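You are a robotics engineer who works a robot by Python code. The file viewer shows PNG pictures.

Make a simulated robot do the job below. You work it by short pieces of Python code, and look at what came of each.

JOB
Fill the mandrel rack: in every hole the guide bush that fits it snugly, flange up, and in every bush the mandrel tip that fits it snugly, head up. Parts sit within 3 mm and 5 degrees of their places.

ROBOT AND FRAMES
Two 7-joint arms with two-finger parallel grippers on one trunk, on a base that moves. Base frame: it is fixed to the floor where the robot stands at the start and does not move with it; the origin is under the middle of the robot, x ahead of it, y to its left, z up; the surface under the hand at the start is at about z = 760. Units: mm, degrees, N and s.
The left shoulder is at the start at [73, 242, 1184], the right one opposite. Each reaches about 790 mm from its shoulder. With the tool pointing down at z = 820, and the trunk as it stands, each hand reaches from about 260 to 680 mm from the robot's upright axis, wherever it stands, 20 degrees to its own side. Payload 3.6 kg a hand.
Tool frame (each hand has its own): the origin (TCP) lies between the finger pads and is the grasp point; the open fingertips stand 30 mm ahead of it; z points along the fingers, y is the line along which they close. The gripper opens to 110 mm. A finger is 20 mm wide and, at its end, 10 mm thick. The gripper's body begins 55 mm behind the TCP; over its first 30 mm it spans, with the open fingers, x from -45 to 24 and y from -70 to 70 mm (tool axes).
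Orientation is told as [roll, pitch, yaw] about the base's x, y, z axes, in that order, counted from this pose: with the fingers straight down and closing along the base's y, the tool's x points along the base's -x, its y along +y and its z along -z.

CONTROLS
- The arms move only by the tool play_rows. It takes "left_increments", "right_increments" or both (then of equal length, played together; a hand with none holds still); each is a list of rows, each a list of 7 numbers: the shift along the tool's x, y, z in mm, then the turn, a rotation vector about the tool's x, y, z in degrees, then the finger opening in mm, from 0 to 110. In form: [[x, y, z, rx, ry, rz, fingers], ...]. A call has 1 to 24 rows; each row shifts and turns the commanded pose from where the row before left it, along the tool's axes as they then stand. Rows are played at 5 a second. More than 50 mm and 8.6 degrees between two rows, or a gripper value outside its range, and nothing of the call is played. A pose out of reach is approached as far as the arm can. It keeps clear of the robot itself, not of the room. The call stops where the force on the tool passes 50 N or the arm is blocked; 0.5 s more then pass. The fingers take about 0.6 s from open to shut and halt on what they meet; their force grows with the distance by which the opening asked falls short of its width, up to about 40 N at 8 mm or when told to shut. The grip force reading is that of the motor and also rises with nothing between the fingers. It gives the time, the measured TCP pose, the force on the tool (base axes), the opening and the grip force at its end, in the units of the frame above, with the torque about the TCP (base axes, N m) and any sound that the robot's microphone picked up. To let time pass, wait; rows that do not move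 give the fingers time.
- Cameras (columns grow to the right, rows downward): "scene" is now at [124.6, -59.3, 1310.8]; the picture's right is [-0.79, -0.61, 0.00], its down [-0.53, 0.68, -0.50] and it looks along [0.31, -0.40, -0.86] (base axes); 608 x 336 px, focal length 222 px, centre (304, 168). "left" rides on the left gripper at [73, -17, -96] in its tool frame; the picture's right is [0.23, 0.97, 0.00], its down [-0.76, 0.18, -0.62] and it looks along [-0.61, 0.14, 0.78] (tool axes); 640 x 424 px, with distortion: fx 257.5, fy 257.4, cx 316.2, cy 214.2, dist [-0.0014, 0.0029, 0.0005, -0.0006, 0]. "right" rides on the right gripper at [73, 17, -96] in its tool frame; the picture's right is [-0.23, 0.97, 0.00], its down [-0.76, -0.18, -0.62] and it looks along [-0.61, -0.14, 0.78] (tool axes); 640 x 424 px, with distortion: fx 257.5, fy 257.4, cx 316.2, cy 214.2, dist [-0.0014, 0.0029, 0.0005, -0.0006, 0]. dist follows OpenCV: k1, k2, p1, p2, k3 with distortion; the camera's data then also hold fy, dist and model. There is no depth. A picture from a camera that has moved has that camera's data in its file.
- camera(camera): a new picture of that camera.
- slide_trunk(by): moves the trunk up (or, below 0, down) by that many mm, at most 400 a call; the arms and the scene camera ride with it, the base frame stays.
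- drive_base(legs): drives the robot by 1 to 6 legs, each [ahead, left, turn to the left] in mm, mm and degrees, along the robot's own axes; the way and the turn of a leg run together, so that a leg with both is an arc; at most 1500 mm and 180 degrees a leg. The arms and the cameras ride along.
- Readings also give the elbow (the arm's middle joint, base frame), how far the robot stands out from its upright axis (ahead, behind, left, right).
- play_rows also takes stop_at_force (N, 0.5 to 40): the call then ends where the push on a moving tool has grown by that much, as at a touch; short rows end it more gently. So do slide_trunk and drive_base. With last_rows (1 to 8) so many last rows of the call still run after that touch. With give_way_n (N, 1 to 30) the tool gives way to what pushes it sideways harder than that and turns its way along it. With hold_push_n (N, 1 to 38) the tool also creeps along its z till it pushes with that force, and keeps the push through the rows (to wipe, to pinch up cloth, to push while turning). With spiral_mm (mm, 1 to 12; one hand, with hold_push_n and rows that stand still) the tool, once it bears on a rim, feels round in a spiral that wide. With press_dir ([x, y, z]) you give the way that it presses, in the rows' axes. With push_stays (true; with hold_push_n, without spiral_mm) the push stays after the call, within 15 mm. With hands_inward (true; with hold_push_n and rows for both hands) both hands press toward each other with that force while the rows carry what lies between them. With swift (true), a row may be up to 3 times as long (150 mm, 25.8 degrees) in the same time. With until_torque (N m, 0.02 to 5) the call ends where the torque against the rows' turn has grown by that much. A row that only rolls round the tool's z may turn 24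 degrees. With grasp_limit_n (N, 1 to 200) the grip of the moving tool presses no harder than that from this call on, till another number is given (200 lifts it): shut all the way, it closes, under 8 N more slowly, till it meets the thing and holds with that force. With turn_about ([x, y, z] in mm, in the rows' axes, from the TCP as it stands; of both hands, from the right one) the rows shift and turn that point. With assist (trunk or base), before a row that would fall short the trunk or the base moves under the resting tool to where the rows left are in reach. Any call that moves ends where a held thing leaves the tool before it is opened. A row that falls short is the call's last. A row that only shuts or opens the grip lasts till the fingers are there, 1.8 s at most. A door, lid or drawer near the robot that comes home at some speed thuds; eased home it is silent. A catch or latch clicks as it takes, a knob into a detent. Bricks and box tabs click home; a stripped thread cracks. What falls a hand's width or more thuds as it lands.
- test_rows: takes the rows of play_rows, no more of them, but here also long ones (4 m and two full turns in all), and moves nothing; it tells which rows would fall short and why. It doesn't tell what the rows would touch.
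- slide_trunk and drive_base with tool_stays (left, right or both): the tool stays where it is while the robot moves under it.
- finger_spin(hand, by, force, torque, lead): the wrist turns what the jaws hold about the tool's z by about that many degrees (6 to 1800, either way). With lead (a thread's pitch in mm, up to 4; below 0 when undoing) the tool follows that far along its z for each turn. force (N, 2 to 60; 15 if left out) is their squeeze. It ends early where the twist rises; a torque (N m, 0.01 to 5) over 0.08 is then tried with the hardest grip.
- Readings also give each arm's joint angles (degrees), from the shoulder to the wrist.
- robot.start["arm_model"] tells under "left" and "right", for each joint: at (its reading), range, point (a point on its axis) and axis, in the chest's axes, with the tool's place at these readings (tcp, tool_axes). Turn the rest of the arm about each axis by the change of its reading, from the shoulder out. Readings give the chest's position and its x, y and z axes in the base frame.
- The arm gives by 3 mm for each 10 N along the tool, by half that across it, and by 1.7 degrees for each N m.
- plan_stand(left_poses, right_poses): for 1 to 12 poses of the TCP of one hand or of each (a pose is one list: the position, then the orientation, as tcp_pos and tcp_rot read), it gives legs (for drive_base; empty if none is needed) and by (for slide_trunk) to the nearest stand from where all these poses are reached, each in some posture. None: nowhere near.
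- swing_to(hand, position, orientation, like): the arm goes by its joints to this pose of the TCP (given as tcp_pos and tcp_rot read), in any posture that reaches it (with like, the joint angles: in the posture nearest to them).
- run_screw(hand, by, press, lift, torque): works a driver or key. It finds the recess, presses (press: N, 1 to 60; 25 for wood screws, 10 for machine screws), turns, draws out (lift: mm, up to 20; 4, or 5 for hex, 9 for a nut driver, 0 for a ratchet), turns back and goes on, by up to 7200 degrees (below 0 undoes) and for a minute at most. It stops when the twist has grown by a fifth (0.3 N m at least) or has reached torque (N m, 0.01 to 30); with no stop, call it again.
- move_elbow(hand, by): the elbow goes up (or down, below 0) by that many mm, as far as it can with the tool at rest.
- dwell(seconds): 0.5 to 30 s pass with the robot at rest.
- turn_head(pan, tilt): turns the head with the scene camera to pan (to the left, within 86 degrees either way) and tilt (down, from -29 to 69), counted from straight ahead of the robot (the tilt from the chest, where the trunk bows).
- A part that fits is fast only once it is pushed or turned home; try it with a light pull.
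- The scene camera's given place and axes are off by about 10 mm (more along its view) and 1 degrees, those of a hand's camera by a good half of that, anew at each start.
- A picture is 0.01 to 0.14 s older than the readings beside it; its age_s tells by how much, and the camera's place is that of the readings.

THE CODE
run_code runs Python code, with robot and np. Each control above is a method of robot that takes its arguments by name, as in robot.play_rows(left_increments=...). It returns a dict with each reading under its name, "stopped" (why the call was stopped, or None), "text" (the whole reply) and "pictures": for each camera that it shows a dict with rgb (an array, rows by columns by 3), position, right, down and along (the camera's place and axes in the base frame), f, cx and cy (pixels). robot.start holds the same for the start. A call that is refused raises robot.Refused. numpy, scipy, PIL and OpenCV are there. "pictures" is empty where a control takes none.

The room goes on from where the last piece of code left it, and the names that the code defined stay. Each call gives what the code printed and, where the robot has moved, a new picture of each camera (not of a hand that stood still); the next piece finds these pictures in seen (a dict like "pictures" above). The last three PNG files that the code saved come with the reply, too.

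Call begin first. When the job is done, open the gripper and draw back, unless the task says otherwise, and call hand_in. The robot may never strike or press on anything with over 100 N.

Request:
begin()

```text
The code runs in /workdir/runs/start0.
clock: 0.0
left_tcp_pos: [348.3, -17.6, 1156.5]
left_tcp_rot: [0.0, 0.0, -0.1]
left_ft_force: [0.5, 0.3, 0.3]
left_wrist_torque: [-0.01, 0.03, -0.01]
left_finger_gap: 109.9
left_grip_force: 0.0
left_joint angles: [132.7, 10.8, -93.6, 105.2, 155.0, -102.1, 123.5]
left_elbow: [333.3, 273.2, 1355.5]
right_tcp_pos: [367.6, -436.5, 1116.8]
right_tcp_rot: [0.0, 0.1, -0.1]
right_ft_force: [-0.1, 0.7, 0.4]
right_wrist_torque: [0.02, 0.0, 0.0]
right_finger_gap: 110.0
right_grip_force: 0.0
right_joint angles: [78.5, 83.9, -44.4, 114.8, 162.6, -151.6, 95.2]
right_elbow: [131.2, -551.4, 1181.3]
trunk travel left (down, up): [-300.0, 463.0]
robot x, y, heading: [0.4, 0.4, -0.1]
stands out: [417.0, 293.0, 324.0, 617.0]
chest position: [53.5, 0.2, 1187.3]
chest axes: [[0.989, 0.0, -0.1479], [0.0, 1.0, 0.0002], [0.1479, -0.0002, 0.989]]
head pan, tilt: [-52.3, 59.7]
at 0 s; pictures: scene, right, left
```

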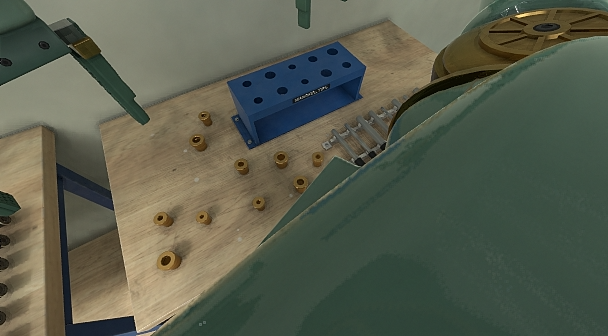

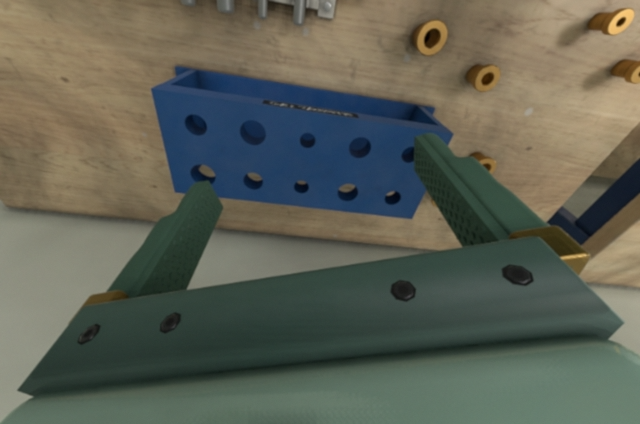

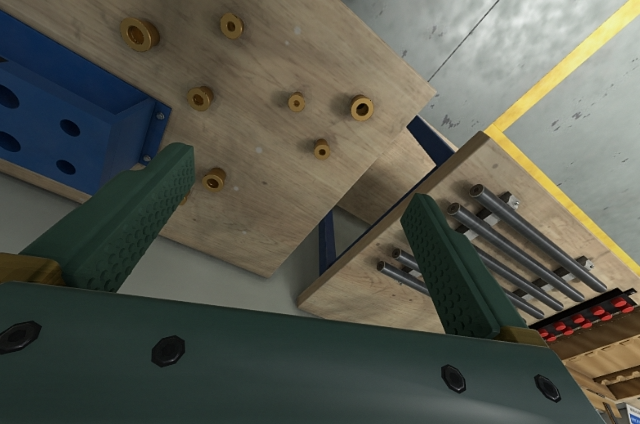

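```python
import numpy as np, cv2, json
from PIL import Image
print(robot.start.keys())
for k,v in robot.start.items():
    if k not in ('pictures','text'): print(k, v)
for c,p in robot.start['pictures'].items():
    print(c, {k:(v if k!='rgb' else v.shape) for k,v in p.items()})
def save(name, rgb, s=2, crop=None):
    im = rgb
    if crop is not None:
        x0,y0,x1,y1=crop
        im = rgb[y0:y1,x0:x1]
    im = cv2.resize(np.ascontiguousarray(im), None, fx=s, fy=s, interpolation=cv2.INTER_CUBIC)
    Image.fromarray(im).save(name)
save('a.png', robot.start['pictures']['scene']['rgb'], 3, (80,0,480,336))
save('b.png', robot.start['pictures']['right']['rgb'], 2)
print([m for m in dir(robot) if not m.startswith('_')])
```

```text
dict_keys(['stopped', 'text', 'clock', 'left_tcp_pos', 'left_tcp_rot', 'left_ft_force', 'left_wrist_torque', 'left_finger_gap', 'left_grip_force', 'left_joint angles', 'left_elbow', 'right_tcp_pos', 'right_tcp_rot', 'right_ft_force', 'right_wrist_torque', 'right_finger_gap', 'right_grip_force', 'right_joint angles', 'right_elbow', 'trunk travel left (down, up)', 'robot x, y, heading', 'stands out', 'chest position', 'chest axes', 'head pan, tilt', 'pictures', 'arm_model'])
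stopped None
clock 0.0
left_tcp_pos [348.3, -17.6, 1156.5]
left_tcp_rot [0.0, 0.0, -0.1]
left_ft_force [0.5, 0.3, 0.3]
left_wrist_torque [-0.01, 0.03, -0.01]
left_finger_gap 109.9
left_grip_force 0.0
left_joint angles [132.7, 10.8, -93.6, 105.2, 155.0, -102.1, 123.5]
left_elbow [333.3, 273.2, 1355.5]
right_tcp_pos [367.6, -436.5, 1116.8]
right_tcp_rot [0.0, 0.1, -0.1]
right_ft_force [-0.1, 0.7, 0.4]
right_wrist_torque [0.02, 0.0, 0.0]
right_finger_gap 110.0
right_grip_force 0.0
right_joint angles [78.5, 83.9, -44.4, 114.8, 162.6, -151.6, 95.2]
right_elbow [131.2, -551.4, 1181.3]
trunk travel left (down, up) [-300.0, 463.0]
robot x, y, heading [0.4, 0.4, -0.1]
stands out [417.0, 293.0, 324.0, 617.0]
chest position [53.5, 0.2, 1187.3]
chest axes [[0.989, 0.0, -0.1479], [0.0, 1.0, 0.0002], [0.1479, -0.0002, 0.989]]
head pan, tilt [-52.3, 59.7]
arm_model {'left': {'at': [132.67, 10.76, -93.62, 105.15, 154.99, -102.06, 123.47], 'range': [[-66.0, 170.0], [-23.0, 147.0], [-147.0, 147.0], [2.0, 144.0], [-164.0, 164.0], [-164.0, 164.0], [-172.0, 172.0]], 'point': [[19.4, 173.9, 0.2], [19.4, 242.0, 0.2], [87.0, 259.4, 62.5], [250.0, 271.6, 210.3], [270.2, 177.7, 220.8], [267.2, -17.2, 201.8], [275.4, -17.2, 147.4]], 'axis': [[0.0, -1.0, 0.0002], [-0.6781, 0.0002, 0.735], [-0.7221, -0.1868, -0.6661], [0.6681, 0.0618, -0.7415], [0.0154, 0.9952, 0.0968], [-0.7889, 0.4771, 0.3873], [-0.1485, 0.0001, 0.9889]], 'slides': [False, False, False, False, False, False, False], 'tcp': [295.4, -17.2, 13.9], 'tool_axes': [[-0.9889, -0.0008, -0.1485], [-0.0007, 1.0, -0.0002], [0.1485, -0.0001, -0.9889]]}, 'right': {'at': [78.49, 83.93, -44.39, 114.83, 162.59, -151.61, 95.24], 'range': [[-66.0, 170.0], [-23.0, 147.0], [-147.0, 147.0], [2.0, 144.0], [-164.0, 164.0], [-164.0, 164.0], [-172.0, 172.0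]], 'point': [[19.4, -173.4, 0.2], [19.4, -241.5, 0.3], [29.1, -334.5, -1.7], [75.8, -549.5, 10.1], [153.5, -530.3, 64.3], [291.4, -435.3, 165.8], [299.5, -435.3, 111.4]], 'axis': [[0.0, -1.0, 0.0002], [-0.1991, -0.0002, -0.98], [0.1037, -0.9944, -0.0209], [-0.5572, -0.0754, 0.827], [0.7042, 0.4849, 0.5187], [0.9266, 0.0791, -0.3676], [0.1474, -0.0006, -0.9891]], 'slides': [False, False, False, False, False, False, False], 'tcp': [319.4, -435.4, -22.1], 'tool_axes': [[-0.9891, -0.0003, -0.1474], [-0.0002, 1.0, -0.0006], [0.1474, -0.0006, -0.9891]]}}
scene {'position': array([ 124.6,  -59.3, 1310.8]), 'right': array([-7.913e-01, -6.114e-01,  2.000e-04]), 'down': array([-0.5283,  0.6837, -0.5035]), 'along': array([ 0.3077, -0.3985, -0.864 ]), 'f': 221.5, 'cx': 304.0, 'cy': 168.0, 'age_s': 0.043, 'rgb': (336, 608, 3)}
right {'position': array([ 294.6, -419.9, 1213. ]), 'right': array([2.278e-01, 9.737e-01, 1.000e-04]), 'down': array([ 0.7626, -0.1785,  0.6217]), 'along': array([ 0.6054, -0.1415, -0.7832]), 'f': 257.5, 'cx': 316.2, 'cy': 214.2, 'fy': 257.4, 'dist': array([-0.0014,  0.0029,  0.0005, -0.0006,  0.    ]), 'model': 'radial', 'age_s': 0.041, 'rgb': (424, 640, 3)}
left {'position': array([ 275. ,  -36.7, 1252.1]), 'right': array([-2.261e-01,  9.741e-01, -5.000e-04]), 'down': array([0.7623, 0.1772, 0.6226]), 'along': array([ 0.6065,  0.1404, -0.7826]), 'f': 257.5, 'cx': 316.2, 'cy': 214.2, 'fy': 257.4, 'dist': array([-0.0014,  0.0029,  0.0005, -0.0006,  0.    ]), 'model': 'radial', 'age_s': 0.046, 'rgb': (424, 640, 3)}
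['Refused', 'start']
at 0 s; pictures: a.png, b.png
```

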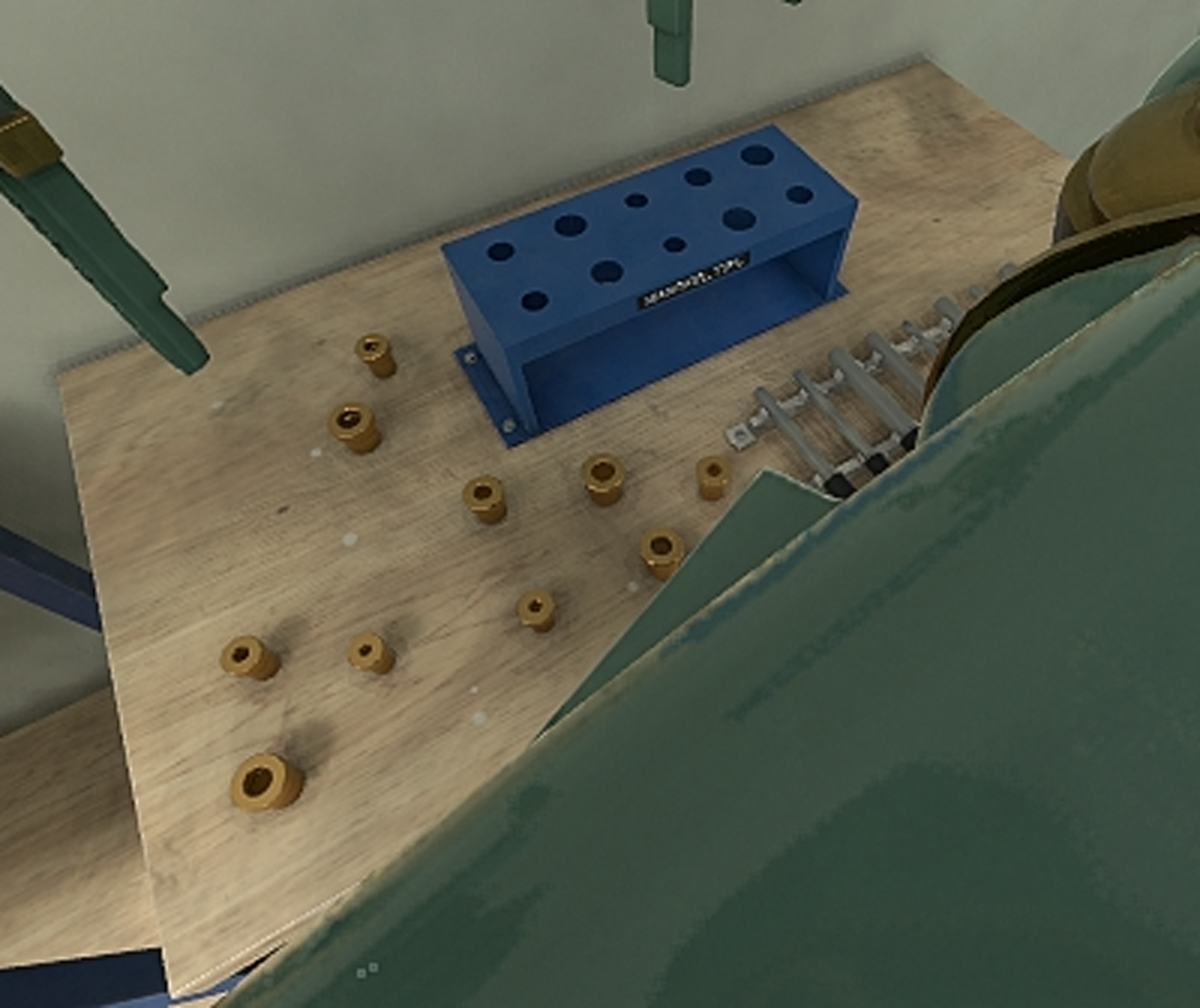

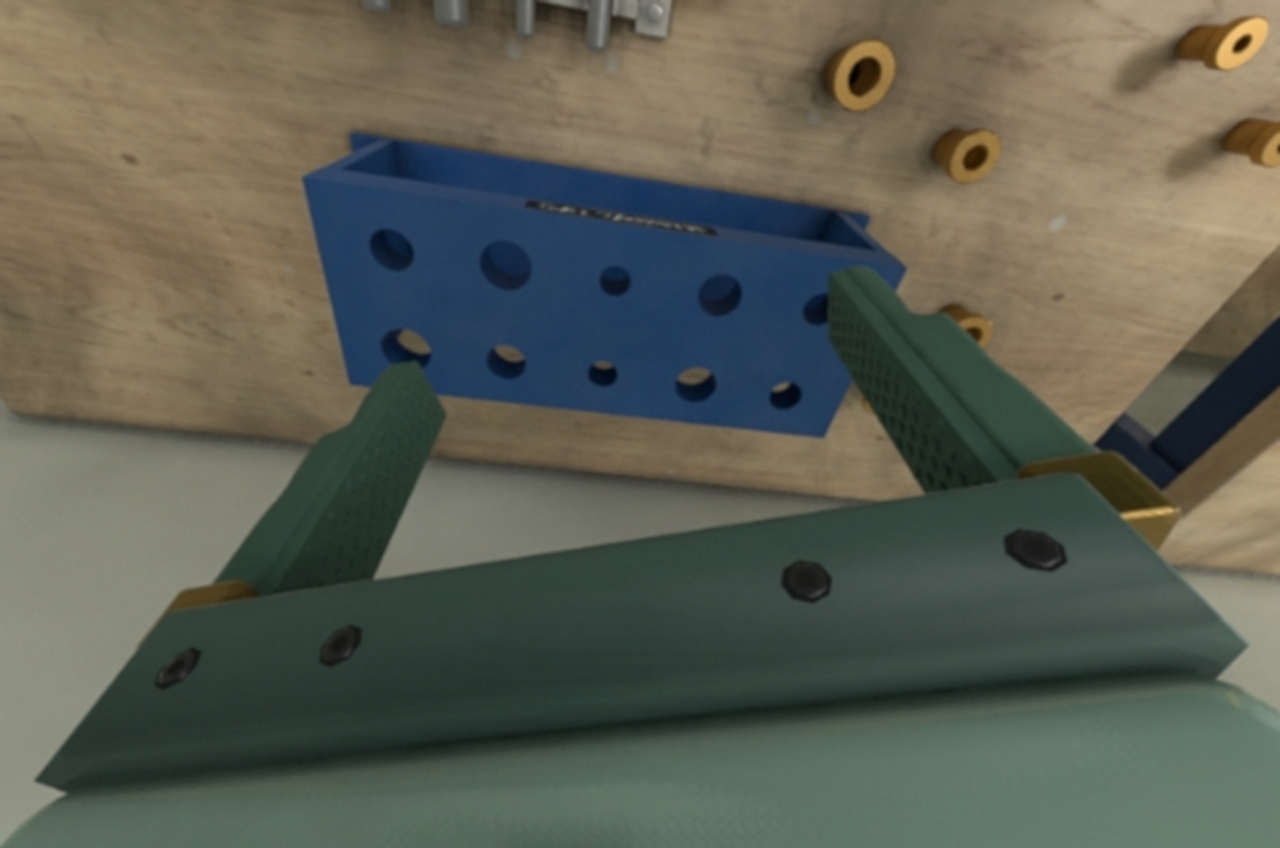

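```python
from scipy.spatial.transform import Rotation as Rot
np.set_printoptions(precision=2, suppress=True, linewidth=160)
def ray(p,u,v):
    fy=p.get('fy',p['f'])
    if 'dist' in p:
        K=np.array([[p['f'],0,p['cx']],[0,fy,p['cy']],[0,0,1]])
        x,y=cv2.undistortPoints(np.array([[[u,v]]],float),K,np.array(p['dist']))[0,0]
    else:
        x,y=(u-p['cx'])/p['f'],(v-p['cy'])/fy
    d=np.array(p['right'])*x+np.array(p['down'])*y+np.array(p['along'])
    return np.array(p['position'],float), d/np.linalg.norm(d)
def onz(p,u,v,z):
    o,d=ray(p,u,v); return o+d*(z-o[2])/d[2]
def tri(obs):
    A=np.zeros((3,3));b=np.zeros(3)
    rs=[ray(*o) for o in obs]
    for o,d in rs:
        M=np.eye(3)-np.outer(d,d);A+=M;b+=M@o
    X=np.linalg.solve(A,b)
    return X,[np.linalg.norm(np.cross(X-o,d)) for o,d in rs]
S=robot.start['pictures']
def sc(u,v): return (S['scene'],80+u/3,v/3)
def rc(u,v): return (S['right'],u/2,v/2)
print('rack corners')
print(tri([sc(857,200),rc(305,178)]))
print(tri([sc(773,125),rc(350,384)]))
print(tri([sc(443,246),rc(825,435)]))
print(tri([sc(507,348),rc(905,267)]))
print('bush',tri([sc(603,470),rc(862,75)]),tri([sc(483,493),rc(973,155)]),tri([sc(366,650),rc(1242,42)]))
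print('table corners')
for uv in [(58,375),(927,57),(170,995),(1070,160)]:
    print(onz(*sc(*uv),760))
print('bushes')
for uv in [(373,348),(350,420),(483,493),(603,470),(713,470),(662,547),(537,606),(366,650),(242,655),(258,781)]:
    print(onz(*sc(*uv),790))
print('tips')
for uv in [(740,435),(765,393),(840,487),(1010,270)]:
    print(onz(*sc(*uv),780))
```

```text
rack corners
(array([ 320.94, -594.42,  928.08]), [np.float64(3.349558117528867), np.float64(3.349558117528988)])
(array([ 439.27, -638.94,  932.49]), [np.float64(5.957320601166638), np.float64(5.957320601166816)])
(array([ 582.56, -329.4 ,  908.51]), [np.float64(9.748747103775202), np.float64(9.748747103775424)])
(array([ 455.99, -280.49,  905.58]), [np.float64(7.961256708985801), np.float64(7.96125670898559)])
bush (array([ 362.08, -279.69,  816.54]), [np.float64(8.212261609249644), np.float64(8.212261609249653)]) (array([ 430.16, -198.9 ,  811.45]), [np.float64(9.366415161234945), np.float64(9.366415161234867)]) (array([401.15, -44.99, 809.3 ]), [np.float64(8.694346377646847), np.float64(8.694346377646879)])
table corners
[944.88 -35.08 760.  ]
[  501.52 -1205.56   760.  ]
[354.12 194.03 760.  ]
[  222.52 -1080.71   760.  ]
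bushes
[ 674.65 -257.53  790.  ]
[ 617.73 -182.05  790.  ]
[ 454.17 -202.88  790.  ]
[ 383.61 -289.17  790.  ]
[ 302.24 -352.07  790.  ]
[ 290.39 -259.73  790.  ]
[ 338.92 -152.99  790.  ]
[421.68 -41.53 790.  ]
[497.    21.86 790.  ]
[406.08  70.38 790.  ]
tips
[ 308.74 -407.23  780.  ]
[ 318.72 -466.5   780.  ]
[ 200.16 -415.15  780.  ]
[ 195.14 -793.93  780.  ]
at 0 s; pictures: none, as the robot has not moved
```

```python
r=robot.turn_head(pan=-20,tilt=62)
print(r['text'])
p1=robot.camera(camera='scene')['pictures']['scene']
save('a.png',p1['rgb'],2)
r=robot.turn_head(pan=25,tilt=55)
p2=robot.camera(camera='scene')['pictures']['scene']
save('b.png',p2['rgb'],2)
r=robot.turn_head(pan=-70,tilt=35)
p3=robot.camera(camera='scene')['pictures']['scene']
save('c.png',p3['rgb'],2)
```

```text
clock: 1.4
left_tcp_pos: [348.3, -17.6, 1156.5]
left_tcp_rot: [0.0, 0.0, -0.1]
left_ft_force: [-0.4, 0.7, 0.5]
left_wrist_torque: [0.02, -0.02, 0.04]
left_finger_gap: 109.9
left_grip_force: 0.0
left_joint angles: [132.7, 10.8, -93.6, 105.2, 155.0, -102.1, 123.5]
left_elbow: [333.3, 273.2, 1355.5]
right_tcp_pos: [367.6, -436.5, 1116.8]
right_tcp_rot: [0.0, 0.1, -0.1]
right_ft_force: [0.3, -0.3, -0.2]
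right_wrist_torque: [0.0, 0.02, 0.0]
right_finger_gap: 110.0
right_grip_force: 0.0
right_joint angles: [78.5, 83.9, -44.4, 114.8, 162.6, -151.6, 95.2]
right_elbow: [131.2, -551.4, 1181.3]
trunk travel left (down, up): [-300.0, 463.0]
robot x, y, heading: [0.4, 0.4, -0.1]
stands out: [417.0, 293.0, 324.0, 617.0]
chest position: [53.5, 0.3, 1187.3]
chest axes: [[0.989, 0.0, -0.1479], [0.0, 1.0, 0.0002], [0.1479, -0.0002, 0.989]]
head pan, tilt: [-19.9, 61.9]
at 5 s; pictures: scene, a.png, b.png, c.png
```

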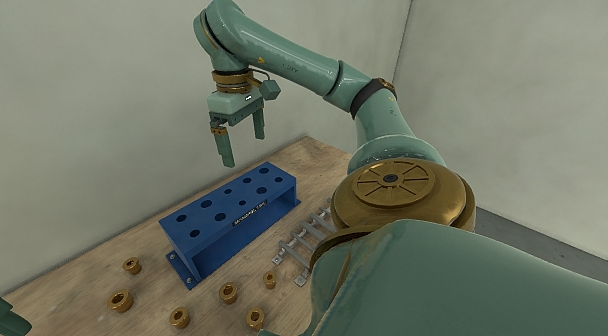

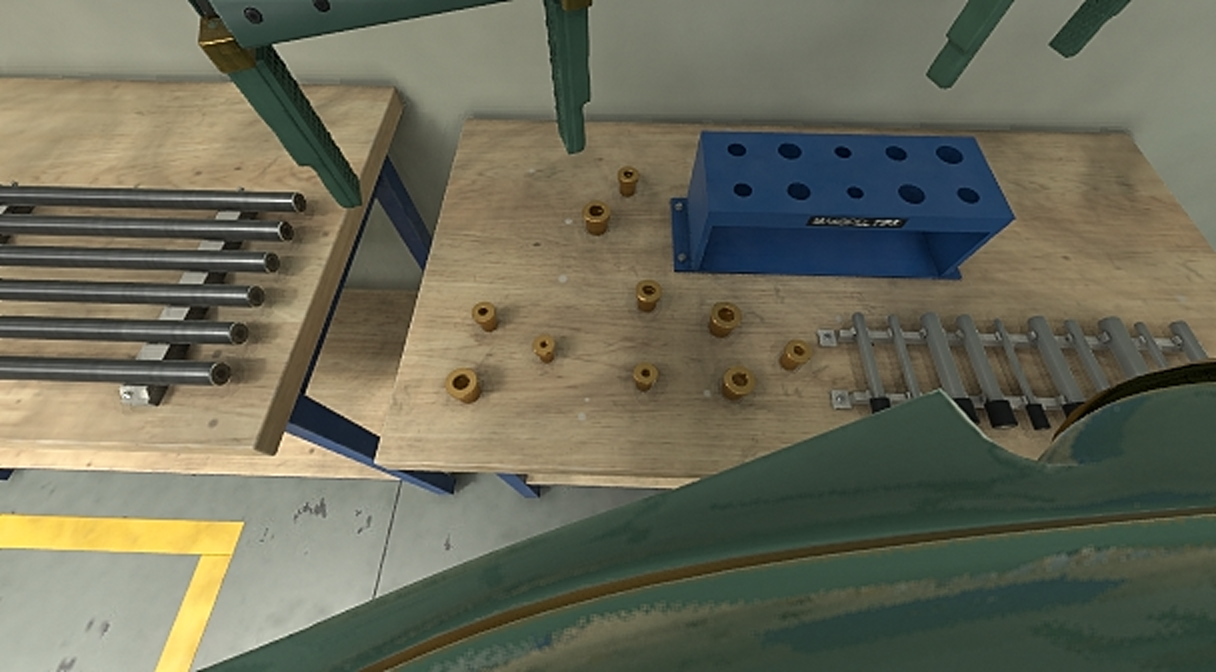

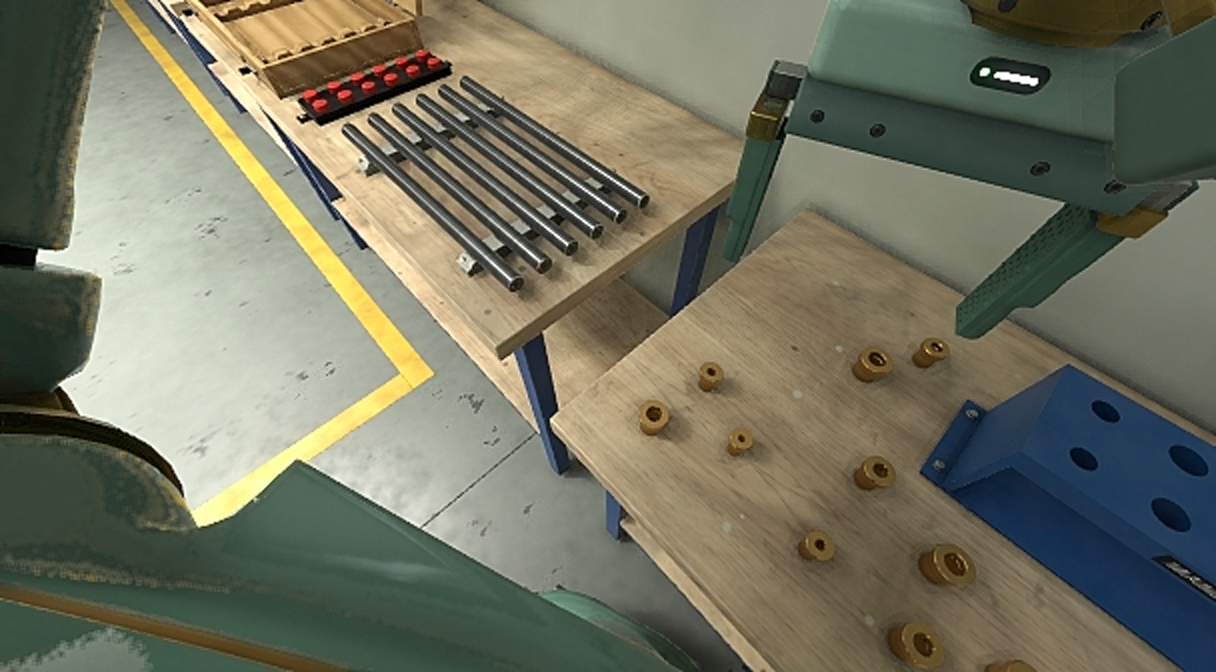

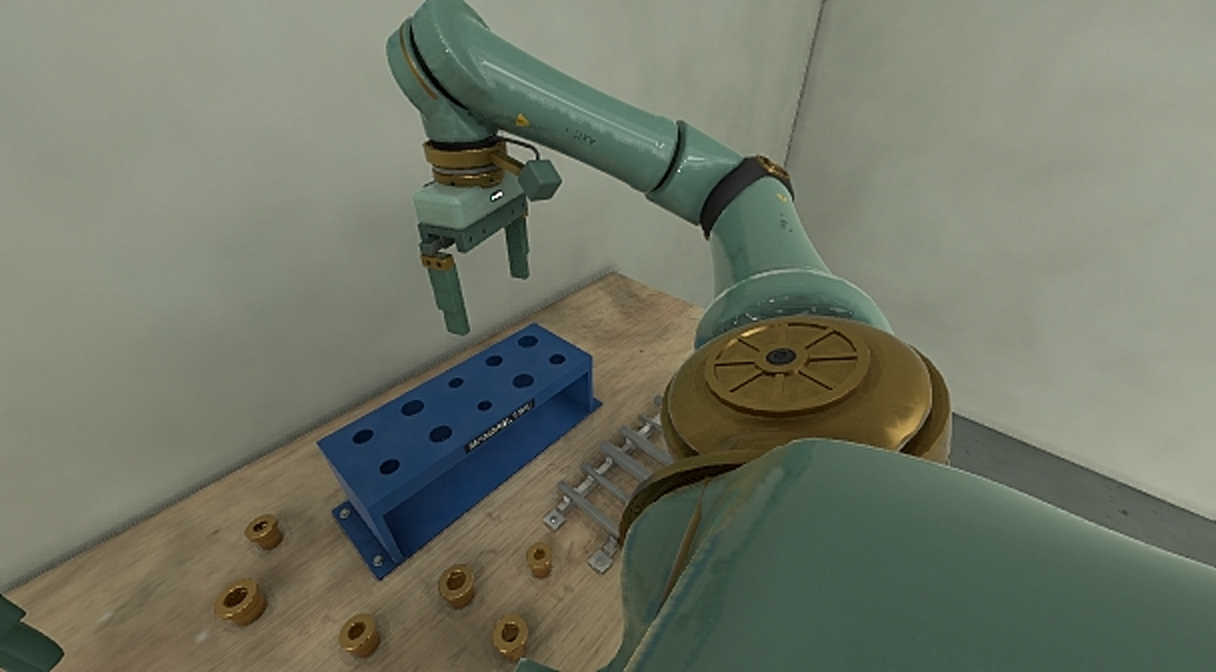

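```python
import os
print(os.cpu_count())
def P1(u,v): return (p1,u/2,v/2)
def P2(u,v): return (p2,u/2,v/2)
for nm,uv in [('FL',(374,462)),('F2',(690,478)),('BL',(467,118)),('BR',(1130,130)),('rackbaseFL',(674,271)),('rackbaseFR',(961,278))]:
    print(nm,onz(*P1(*uv),760))
for nm,uv in [('FL',(552,418)),('F2',(760,660)),('BL',(805,210)),('base',(590,595))]:
    print(nm,onz(*P2(*uv),760))
for nm,uv in [('rack',(703,132)),('rack',(975,138)),('rack',(1015,218)),('rack',(706,212))]:
    print(nm,onz(*P1(*uv),910))
print('other table',onz(*P1(258,447),900),onz(*P1(395,88),900))
print(robot.plan_stand(right_poses=[[400,-450,950,0,0,-22],[500,-300,950,0,0,-22]]))
```

```text
2
FL [354.56 202.78 760.  ]
F2 [ 206.27 -150.85  760.  ]
BL [953.36 -32.4  760.  ]
BR [  498.13 -1187.04   760.  ]
rackbaseFL [ 491.9  -256.77  760.  ]
rackbaseFR [ 332.59 -658.06  760.  ]
FL [350.34 210.26 760.  ]
F2 [ 206.87 -110.82  760.  ]
BL [932.33 -19.17 760.  ]
base [185.25  71.03 760.  ]
rack [ 595.16 -323.81  910.  ]
rack [ 460.34 -660.27  910.  ]
rack [ 330.2  -605.04  910.  ]
rack [ 463.75 -264.55  910.  ]
other table [351.68 243.61 900.  ] [851.61  56.52 900.  ]
{'stopped': None, 'text': 'legs: []\nby: 0.0', 'legs': [], 'by': 0.0, 'pictures': {}}
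at 5 s; pictures: scene
```

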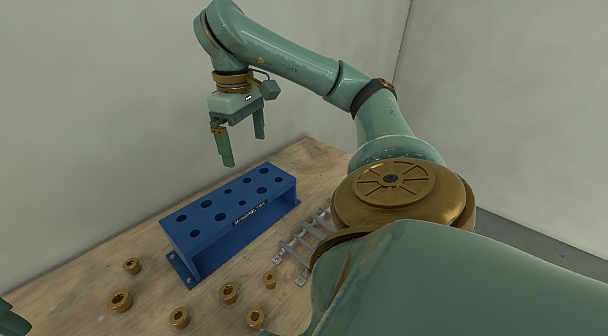

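```python
R0=np.diag([-1.,1,-1])
def rpy2R(rpy): return Rot.from_euler('xyz',rpy,degrees=True).as_matrix()@R0
def R2rpy(R): return Rot.from_matrix(R@R0).as_euler('xyz',degrees=True)
ST={}
def upd(r):
    for k,v in r.items():
        if k not in('pictures','text'): ST[k]=v
    return r
upd(robot.start)
def pose(h): return np.array(ST[h+'_tcp_pos'],float), rpy2R(ST[h+'_tcp_rot'])
r=upd(robot.drive_base(legs=[[-93,37,0],[0,0,-21.7]]))
print(r['text'])
r=upd(robot.turn_head(pan=-15,tilt=55))
```

```text
clock: 7.4
left_tcp_pos: [222.1, -110.7, 1156.4]
left_tcp_rot: [0.1, -0.1, -22.2]
left_ft_force: [-0.8, -0.7, 0.1]
left_wrist_torque: [-0.02, -0.01, -0.02]
left_finger_gap: 109.9
left_grip_force: 0.0
left_joint angles: [132.7, 10.8, -93.6, 105.2, 155.0, -102.1, 123.5]
left_elbow: [315.2, 164.5, 1358.7]
right_tcp_pos: [80.2, -503.5, 1117.7]
right_tcp_rot: [0.0, 0.1, -22.3]
right_ft_force: [-0.1, -0.4, -0.2]
right_wrist_torque: [-0.03, 0.02, 0.01]
right_finger_gap: 110.0
right_grip_force: 0.0
right_joint angles: [78.5, 83.9, -44.4, 114.8, 162.6, -151.6, 95.3]
right_elbow: [-180.6, -517.9, 1185.7]
trunk travel left (down, up): [-300.0, 463.0]
robot x, y, heading: [-94.1, 36.9, -22.2]
stands out: [417.0, 303.0, 324.0, 616.0]
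chest position: [-44.0, 17.1, 1186.6]
chest axes: [[0.9156, -0.3738, -0.1479], [0.3779, 0.9258, -0.0001], [0.1369, -0.0558, 0.989]]
head pan, tilt: [-70.0, 35.1]
at 9 s; pictures: scene, right, left
```

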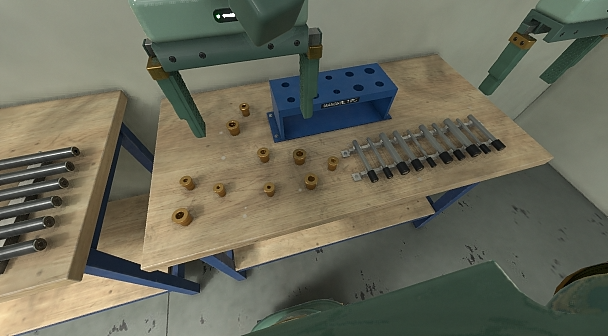

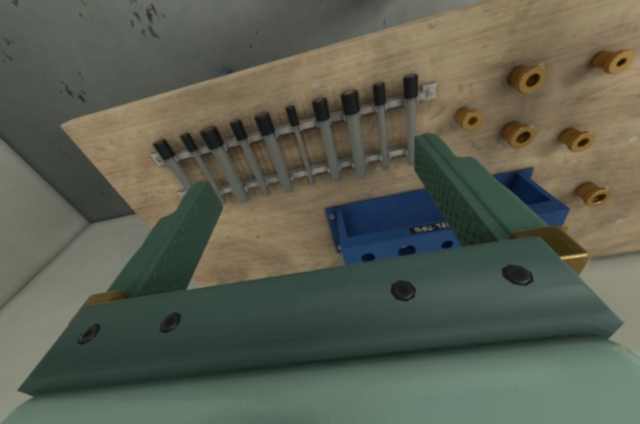

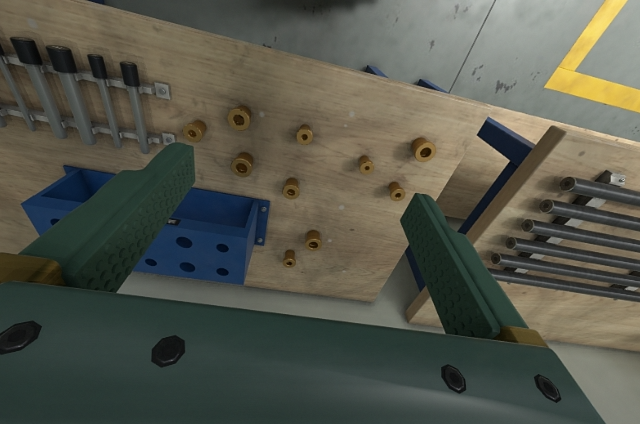

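```python
HD=-22.0
Q=Rot.from_euler('z',HD,degrees=True).as_matrix()   # table frame -> base
def T(p): return Q.T@np.array(p,float)
def B(p): return Q@np.array(p,float)
def poseT(h):
    p,R=pose(h); return Q.T@p, Q.T@R
def RT(r=0,p=0,y=0): return rpy2R([r,p,y])
def rz(a): return Rot.from_euler('z',a,degrees=True).as_matrix()
def ry(a): return Rot.from_euler('y',a,degrees=True).as_matrix()
def rx(a): return Rot.from_euler('x',a,degrees=True).as_matrix()
def picT(p):
    q=dict(p)
    for k in('position','right','down','along'): q[k]=T(p[k])
    return q
A={k:picT(v) for k,v in seen.items()}
save('a.png',A['left']['rgb'],3,(0,0,480,300))
save('b.png',A['right']['rgb'],3,(130,30,640,300))
print('bushes')
for l,r_ in [((195,129),(470,118)),((238,116),(530,78)),((242,164),(519,134)),((304,134),(617,60)),((290,187),(581,140))]:
    print(tri([(A['left'],*l),(A['right'],*r_)]))
print('cradle bolt',tri([(A['left'],162,91),(A['right'],431,91)]))
print('head1',tri([(A['left'],128,72),(A['right'],411,85)]))
for h in('left','right'): print(poseT(h))
```

```text
bushes
(array([ 383.72, -211.49,  794.11]), [np.float64(2.486289700640454), np.float64(2.4862897006405706)])
(array([ 341.5 , -136.43,  797.99]), [np.float64(2.515668832297555), np.float64(2.5156688322975995)])
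(array([ 434.17, -125.91,  791.8 ]), [np.float64(4.638389029091791), np.float64(4.638389029091834)])
(array([348.66, -18.79, 791.16]), [np.float64(3.4754678459067865), np.float64(3.47546784590679)])
(array([465.37, -25.04, 795.57]), [np.float64(2.8515909599446783), np.float64(2.8515909599449127)])
cradle bolt (array([ 334.27, -268.32,  778.05]), [np.float64(3.8692797977191504), np.float64(3.8692797977190456)])
head1 (array([ 310.78, -305.19,  800.39]), [np.float64(2.713501063735074), np.float64(2.713501063734875)])
(array([ 247.4 ,  -19.44, 1156.4 ]), array([[-1.,  0.,  0.],
       [ 0.,  1.,  0.],
       [-0.,  0., -1.]]))
(array([ 263.38, -436.74, 1117.6 ]), array([[-1.,  0., -0.],
       [ 0.,  1.,  0.],
       [ 0.,  0., -1.]]))
at 9 s; pictures: a.png, b.png
```

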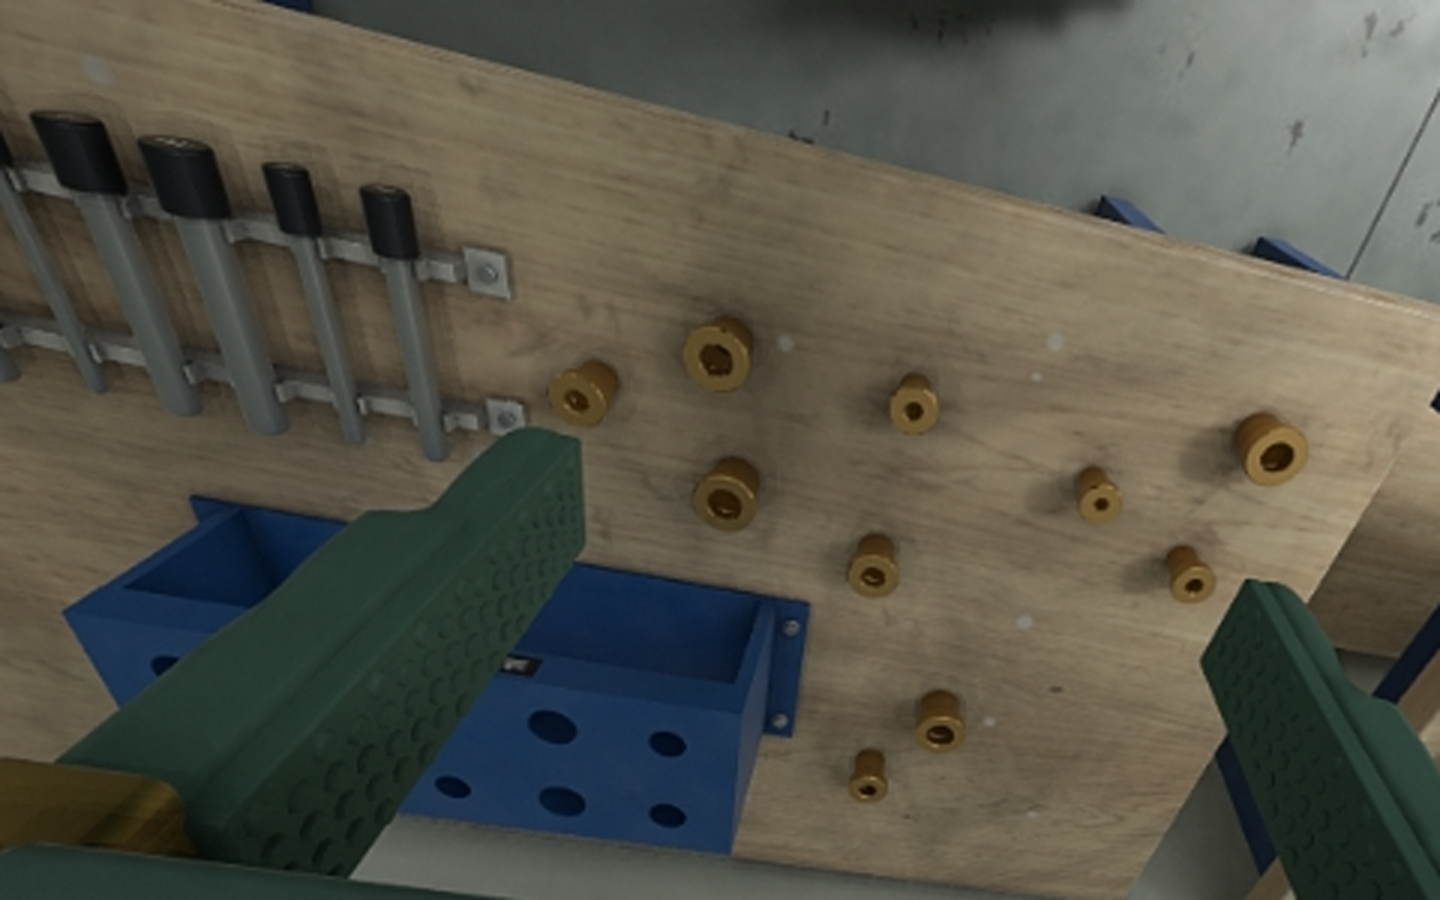

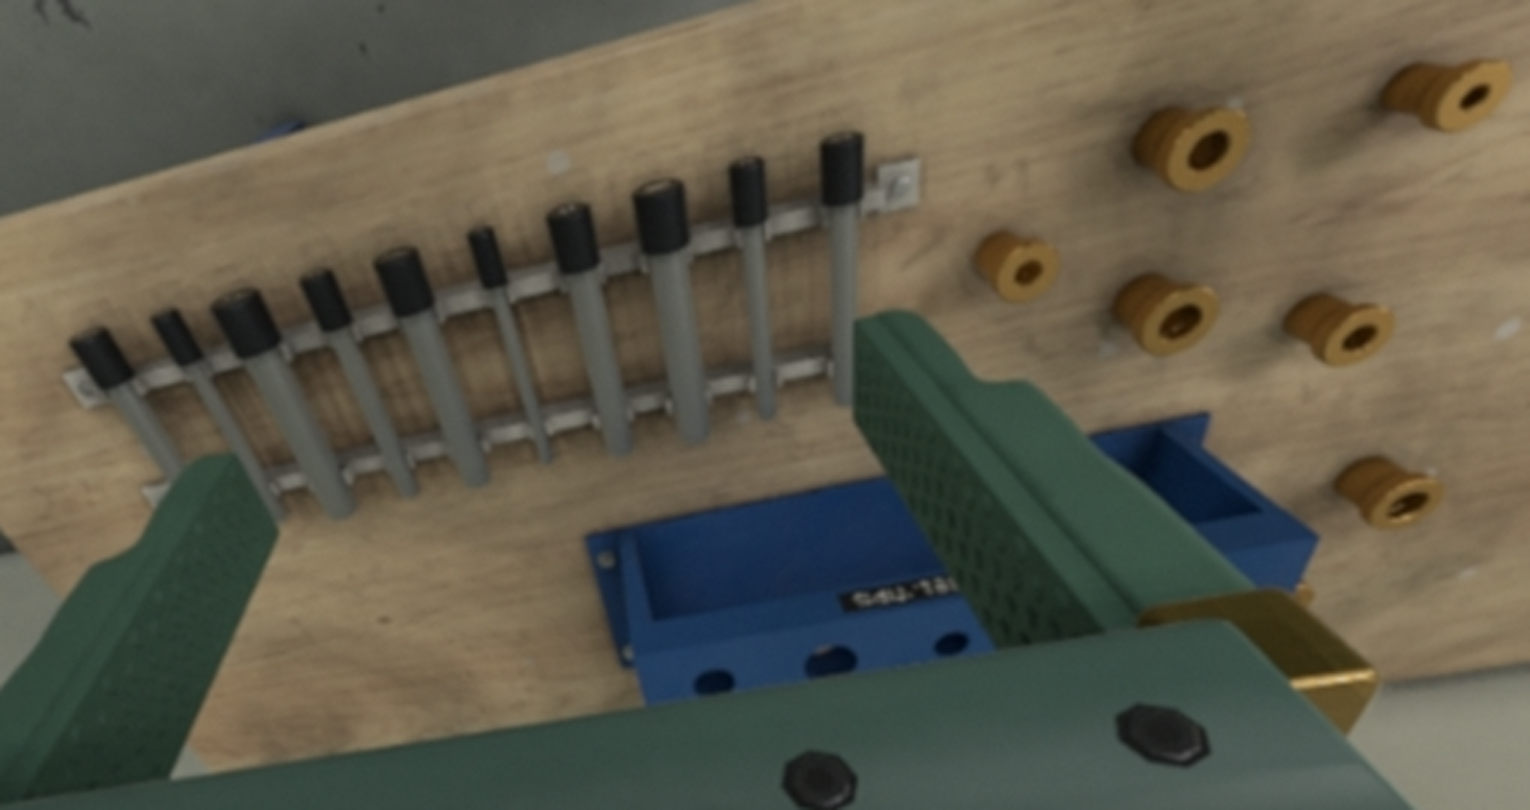

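```python
from scipy.optimize import least_squares
GAP={'left':110.,'right':110.}
def mkrows(p0,Ra,way,gap,step=40.,astep=7.5):
    """way: list of (p,R[,gap]) in the same frame as p0,Ra"""
    rows=[]
    for w in way:
        p1,Rb=np.array(w[0],float),w[1]
        if len(w)>2 and w[2] is not None: gap=w[2]
        rv=Rot.from_matrix(Ra.T@Rb).as_rotvec()
        n=max(1,int(np.ceil(np.linalg.norm(p1-p0)/step-1e-9)),int(np.ceil(np.degrees(np.linalg.norm(rv))/astep-1e-9)))
        Rc=Ra
        for i in range(n):
            d=Rc.T@((p1-p0)/n)
            rows.append([*map(float,d),*map(float,np.degrees(rv/n)),float(gap)])
            Rc=Rc@Rot.from_rotvec(rv/n).as_matrix()
        p0,Ra=p1,Rb
    return rows
def play(h,rows,**kw):
    r=None
    for i in range(0,len(rows),24):
        r=upd(robot.play_rows(**{h+'_increments':rows[i:i+24]},**kw))
        if r['stopped']:
            print('STOPPED',h,r['stopped']); break
    GAP[h]=rows[-1][6]
    return r
def perr(h,p,R):
    p0,Ra=poseT(h)
    return np.array(p)-p0, np.degrees(Rot.from_matrix(R@Ra.T).as_rotvec())
def goto(h,p,R=None,gap=None,step=40.,astep=7.5,fix=0,via=(),tol=0.3,**kw):
    p0,Ra=poseT(h)
    if R is None: R=Ra
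    if gap is None: gap=GAP[h]
    r=play(h,mkrows(p0,Ra,list(via)+[(p,R)],gap,step,astep),**kw)
    if r['stopped']: return r
    for i in range(fix):
        e,a=perr(h,p,R)
        if np.linalg.norm(e)<tol and np.linalg.norm(a)<0.15: break
        if np.linalg.norm(e)>8: break
        p0,Ra=poseT(h)
        r=play(h,mkrows(p0,Ra,[(p,R)],gap))
    e,a=perr(h,p,R)
    if 'stop_at_force' not in kw and (np.linalg.norm(e)>3 or np.linalg.norm(a)>1.5): print('  off',h,e,a)
    return r
def test(h,way):
    p0,Ra=poseT(h)
    rows=mkrows(p0,Ra,way,GAP[h],1e4,170)
    return robot.test_rows(**{h+'_increments':rows})['text']
# kinematics
AM=robot.start['arm_model']
def fk(h,q):
    m=AM[h]; R=np.eye(3); t=np.zeros(3); pts=[]
    for i in range(7):
        a=np.array(m['axis'][i]);a=a/np.linalg.norm(a);pt=np.array(m['point'][i])
        pts.append(R@pt+t)
        Ri=Rot.from_rotvec(a*np.radians(q[i]-m['at'][i])).as_matrix()
        t=R@(pt-Ri@pt)+t; R=R@Ri
    return R@np.array(m['tcp'])+t, R@np.array(m['tool_axes']).T, np.array(pts)
def chestT():
    return T(ST['chest position']), Q.T@np.array(ST['chest axes']).T
def fkT(h,q,ch=None):
    c,C=ch if ch is not None else chestT()
    p,R,pts=fk(h,q); return c+C@p, C@R, pts@C.T+c
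for h in('left','right'):
    p,R,pts=fkT(h,ST[h+'_joint angles']); print(p,poseT(h)[0]); print(R); print(pts)
def snap(c):
    r=robot.camera(camera=c); p=picT(r['pictures'][c])
    if c!='scene':
        p['tcp'],p['R']=poseT(c)
    p['cam']=c
    return p
print(robot.camera(camera='left').keys())
print(test('left',[([450,130,960],RT(0,15,0))]))
print(test('left',[([620,-100,1030],RT(0,15,0))]))
```

```text
[ 246.7   -18.77 1156.85] [ 247.4   -19.44 1156.4 ]
[[-1.  0.  0.]
 [ 0.  1. -0.]
 [-0. -0. -1.]]
[[ -27.55  173.   1183.96]
 [ -27.38  241.1  1183.98]
 [  48.7   258.36 1235.63]
 [ 231.71  270.22 1357.8 ]
 [ 252.96  176.26 1365.21]
 [ 246.62  -18.62 1346.86]
 [ 246.68  -18.67 1291.84]]
[ 264.25 -436.95 1117.4 ] [ 263.38 -436.74 1117.6 ]
[[-1.  0. -0.]
 [ 0.  1.  0.]
 [ 0.  0. -1.]]
[[ -28.45 -174.3  1183.89]
 [ -28.61 -242.4  1183.98]
 [ -19.51 -335.41 1180.53]
 [  27.97 -550.51 1185.22]
 [ 112.88 -531.55 1227.34]
 [ 264.51 -436.98 1307.38]
 [ 264.43 -436.94 1252.38]]
dict_keys(['stopped', 'text', 'taken', 'pictures'])
every row is in reach
left hand would fall short: row 1 (row 1: joint 2 at its end (1 is at the shoulder); short by 177.0 mm and 7.0 degrees; no clear posture reaches the last pose from here; it does with the base 300.0 mm ahead and 0.0 to the left; with assist the robot looks for a place from which the rows are in reach)
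at 9 s; pictures: scene
```

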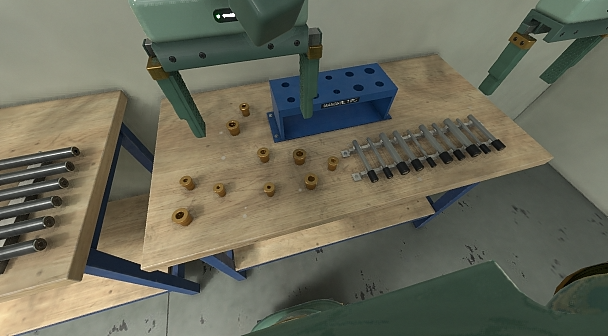

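```python
s=A['scene']
save('c.png',s['rgb'],3,(100,130,608,336))
print('left foot',onz(s,243,278,0),'other table foot',onz(s,196,290,0),'right foot',onz(s,415,226,0))
print('edge',onz(s,141,268,760),onz(s,552,159,760))
for z in (250,300,350): print('wheel',onz(s,310,299,z))
print(T([*ST['robot x, y, heading'][:2],0]))
PICS=[]
r=goto('left',[450,130,900],RT(0,15,0),via=[([450,130,1000],RT(0,15,0))])
print(poseT('left'),ST['left_joint angles'],ST['chest position'])
p=snap('left');PICS.append(p);save('a.png',p['rgb'],2)
```

```text
left foot [334.1  242.92   0.  ] other table foot [341.48 486.83   0.  ] right foot [ 347.69 -807.15    0.  ]
edge [257.23 317.47 760.  ] [ 259.71 -890.    760.  ]
wheel [128.4  -67.55 250.  ]
wheel [124.98 -65.41 300.  ]
wheel [121.57 -63.28 350.  ]
[-101.07   -1.04    0.  ]
(array([448.9 , 130.24, 899.5 ]), array([[-0.97,  0.  , -0.26],
       [ 0.  ,  1.  , -0.  ],
       [ 0.26, -0.  , -0.97]])) [93.1, 17.3, -100.9, 61.2, 135.4, -105.9, 76.3] [-44.0, 16.9, 1186.6]
at 12 s; pictures: scene, left, c.png, a.png
```

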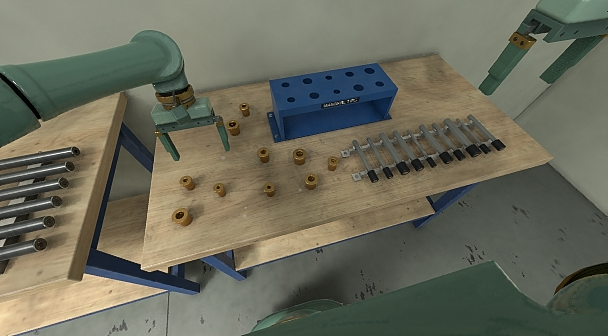

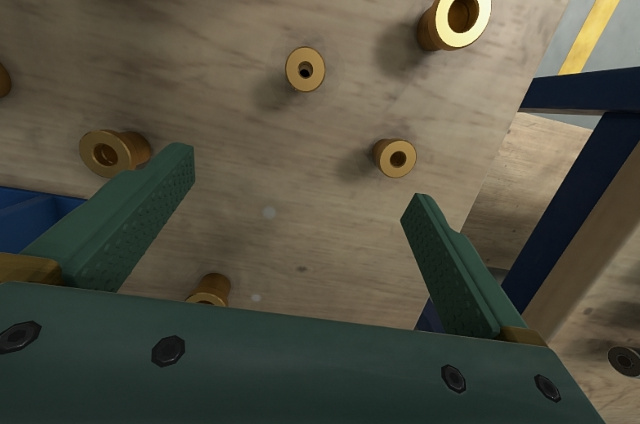

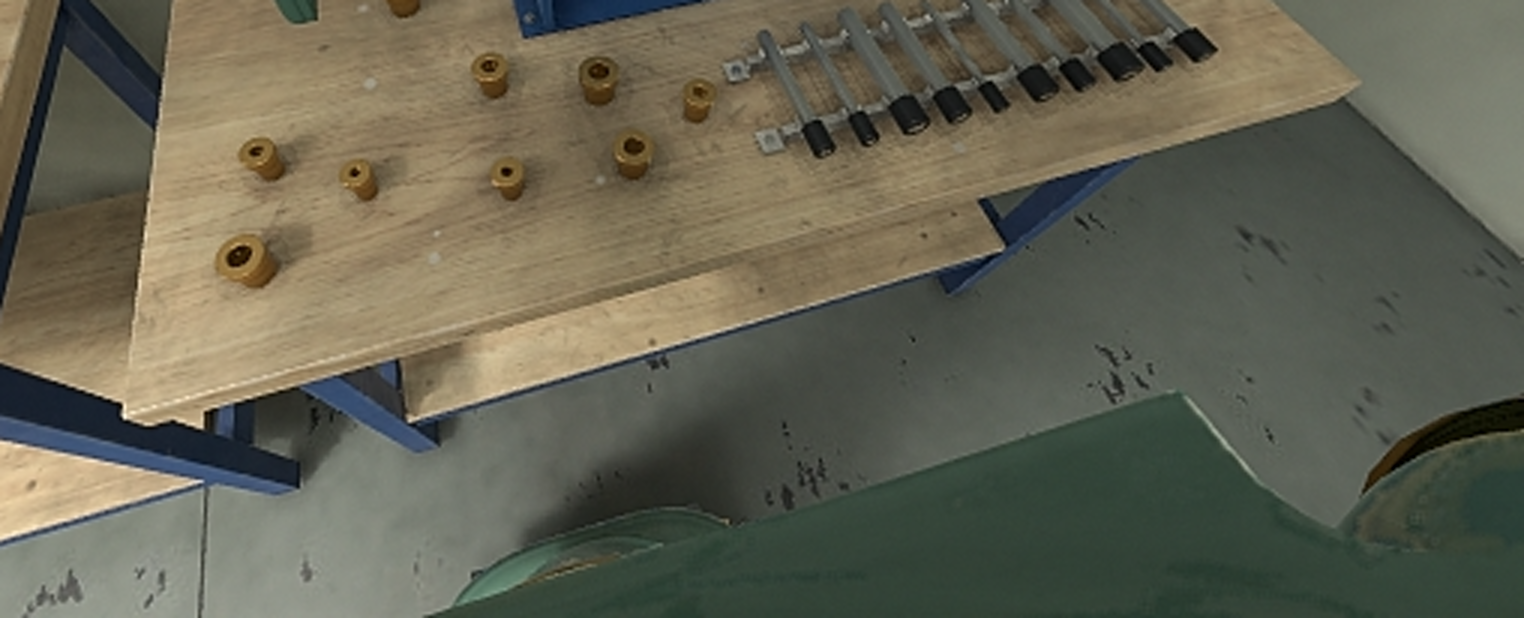

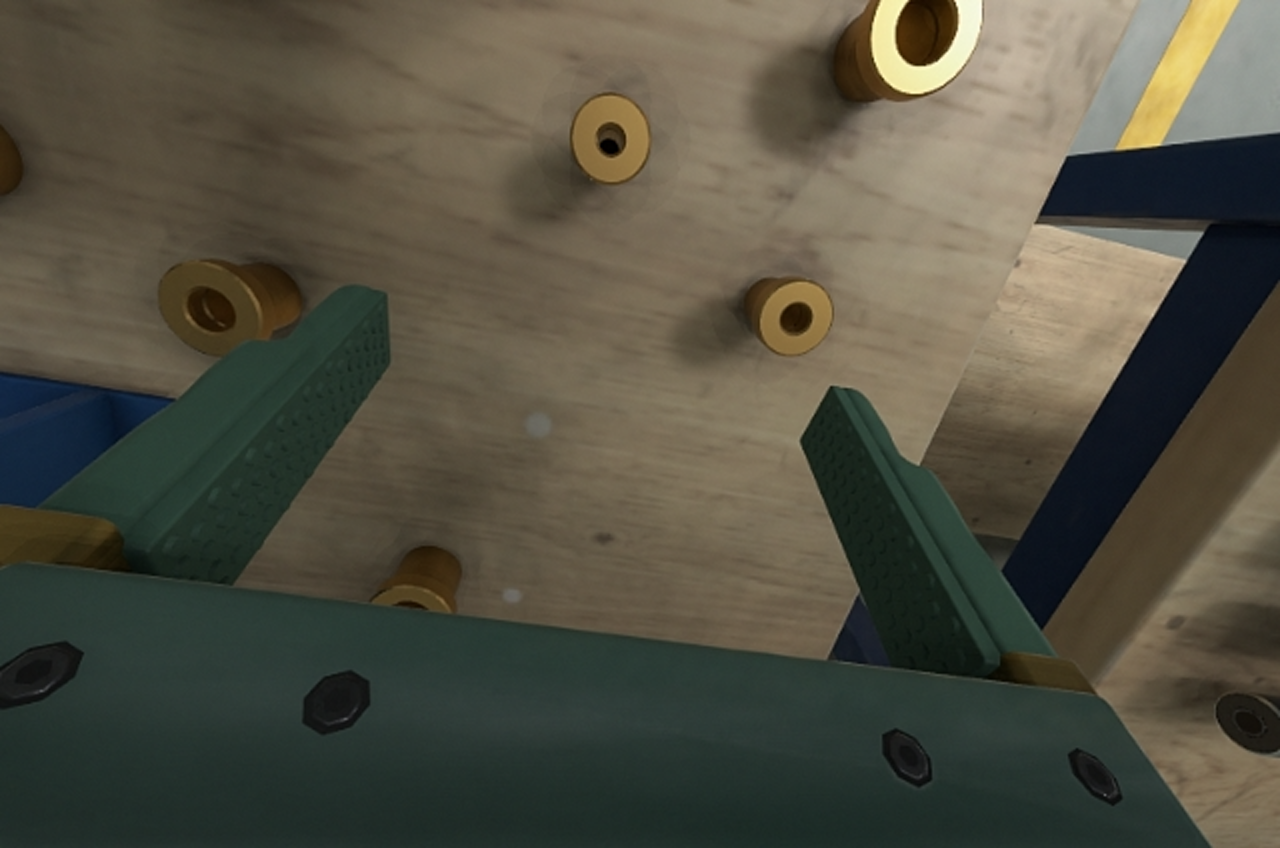

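```python
def camoff(h): return np.array([73,-17 if h=='left' else 17,-96.])
def look(h,cxy,z,R,via=(),store=True):
    """put the camera above cxy with TCP at height z"""
    o=R@camoff(h); p=np.array([cxy[0]-o[0],cxy[1]-o[1],z])
    goto(h,p,R,via=via)
    robot.dwell(seconds=0.5); upd(robot.dwell(seconds=0.5))
    pic=snap(h)
    if store: PICS.append(pic)
    return pic
def montage(pics,name,cols=3,s=1):
    ims=[p['rgb'] if isinstance(p,dict) else p for p in pics]
    H=max(i.shape[0] for i in ims);W=max(i.shape[1] for i in ims)
    rows=(len(ims)+cols-1)//cols
    M=np.zeros((rows*H,cols*W,3),np.uint8)
    for k,i in enumerate(ims): M[k//cols*H:k//cols*H+i.shape[0],k%cols*W:k%cols*W+i.shape[1]]=i
    save(name,M,s)
L=[]
for cxy,R in [((430,170),RT(0,25,0)),((335,190),RT(0,25,0)),((345,130),RT(0,15,-35)),((390,100),RT(0,25,30)),((340,0),RT(0,25,0)),((400,-20),RT(0,25,-20))]:
    o=R@camoff('left'); p=np.array([cxy[0]-o[0],cxy[1]-o[1],875])
    t=test('left',[(p,R)])
    if t!='every row is in reach': print(cxy,t); continue
    L.append(look('left',cxy,875,R)); print(ST['left_joint angles'],ST['left_elbow'])
montage(L,'a.png')
```

```text
[88.5, 14.6, -100.9, 41.7, 145.5, -119.1, 67.3] [367.1, 169.8, 1123.8]
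[90.2, 34.7, -102.6, 82.3, 138.6, -108.1, 80.2] [372.6, 276.8, 1137.7]
[88.7, 20.0, -98.3, 79.5, 125.0, -110.5, 61.5] [369.5, 194.2, 1126.7]
[89.1, 24.7, -100.7, 69.2, 141.1, -97.0, 99.9] [372.2, 221.4, 1129.7]
[88.5, 6.1, -100.5, 64.2, 141.8, -107.3, 90.8] [351.9, 121.7, 1123.0]
(400, -20) left hand would fall short: row 1 (row 1: the arm is stretched; short by 16.0 mm and 5.0 degrees; the last pose is in reach with the trunk moved by -150.0 mm; with assist the robot looks for a place from which the rows are in reach)
at 25 s; pictures: scene, left, a.png
```

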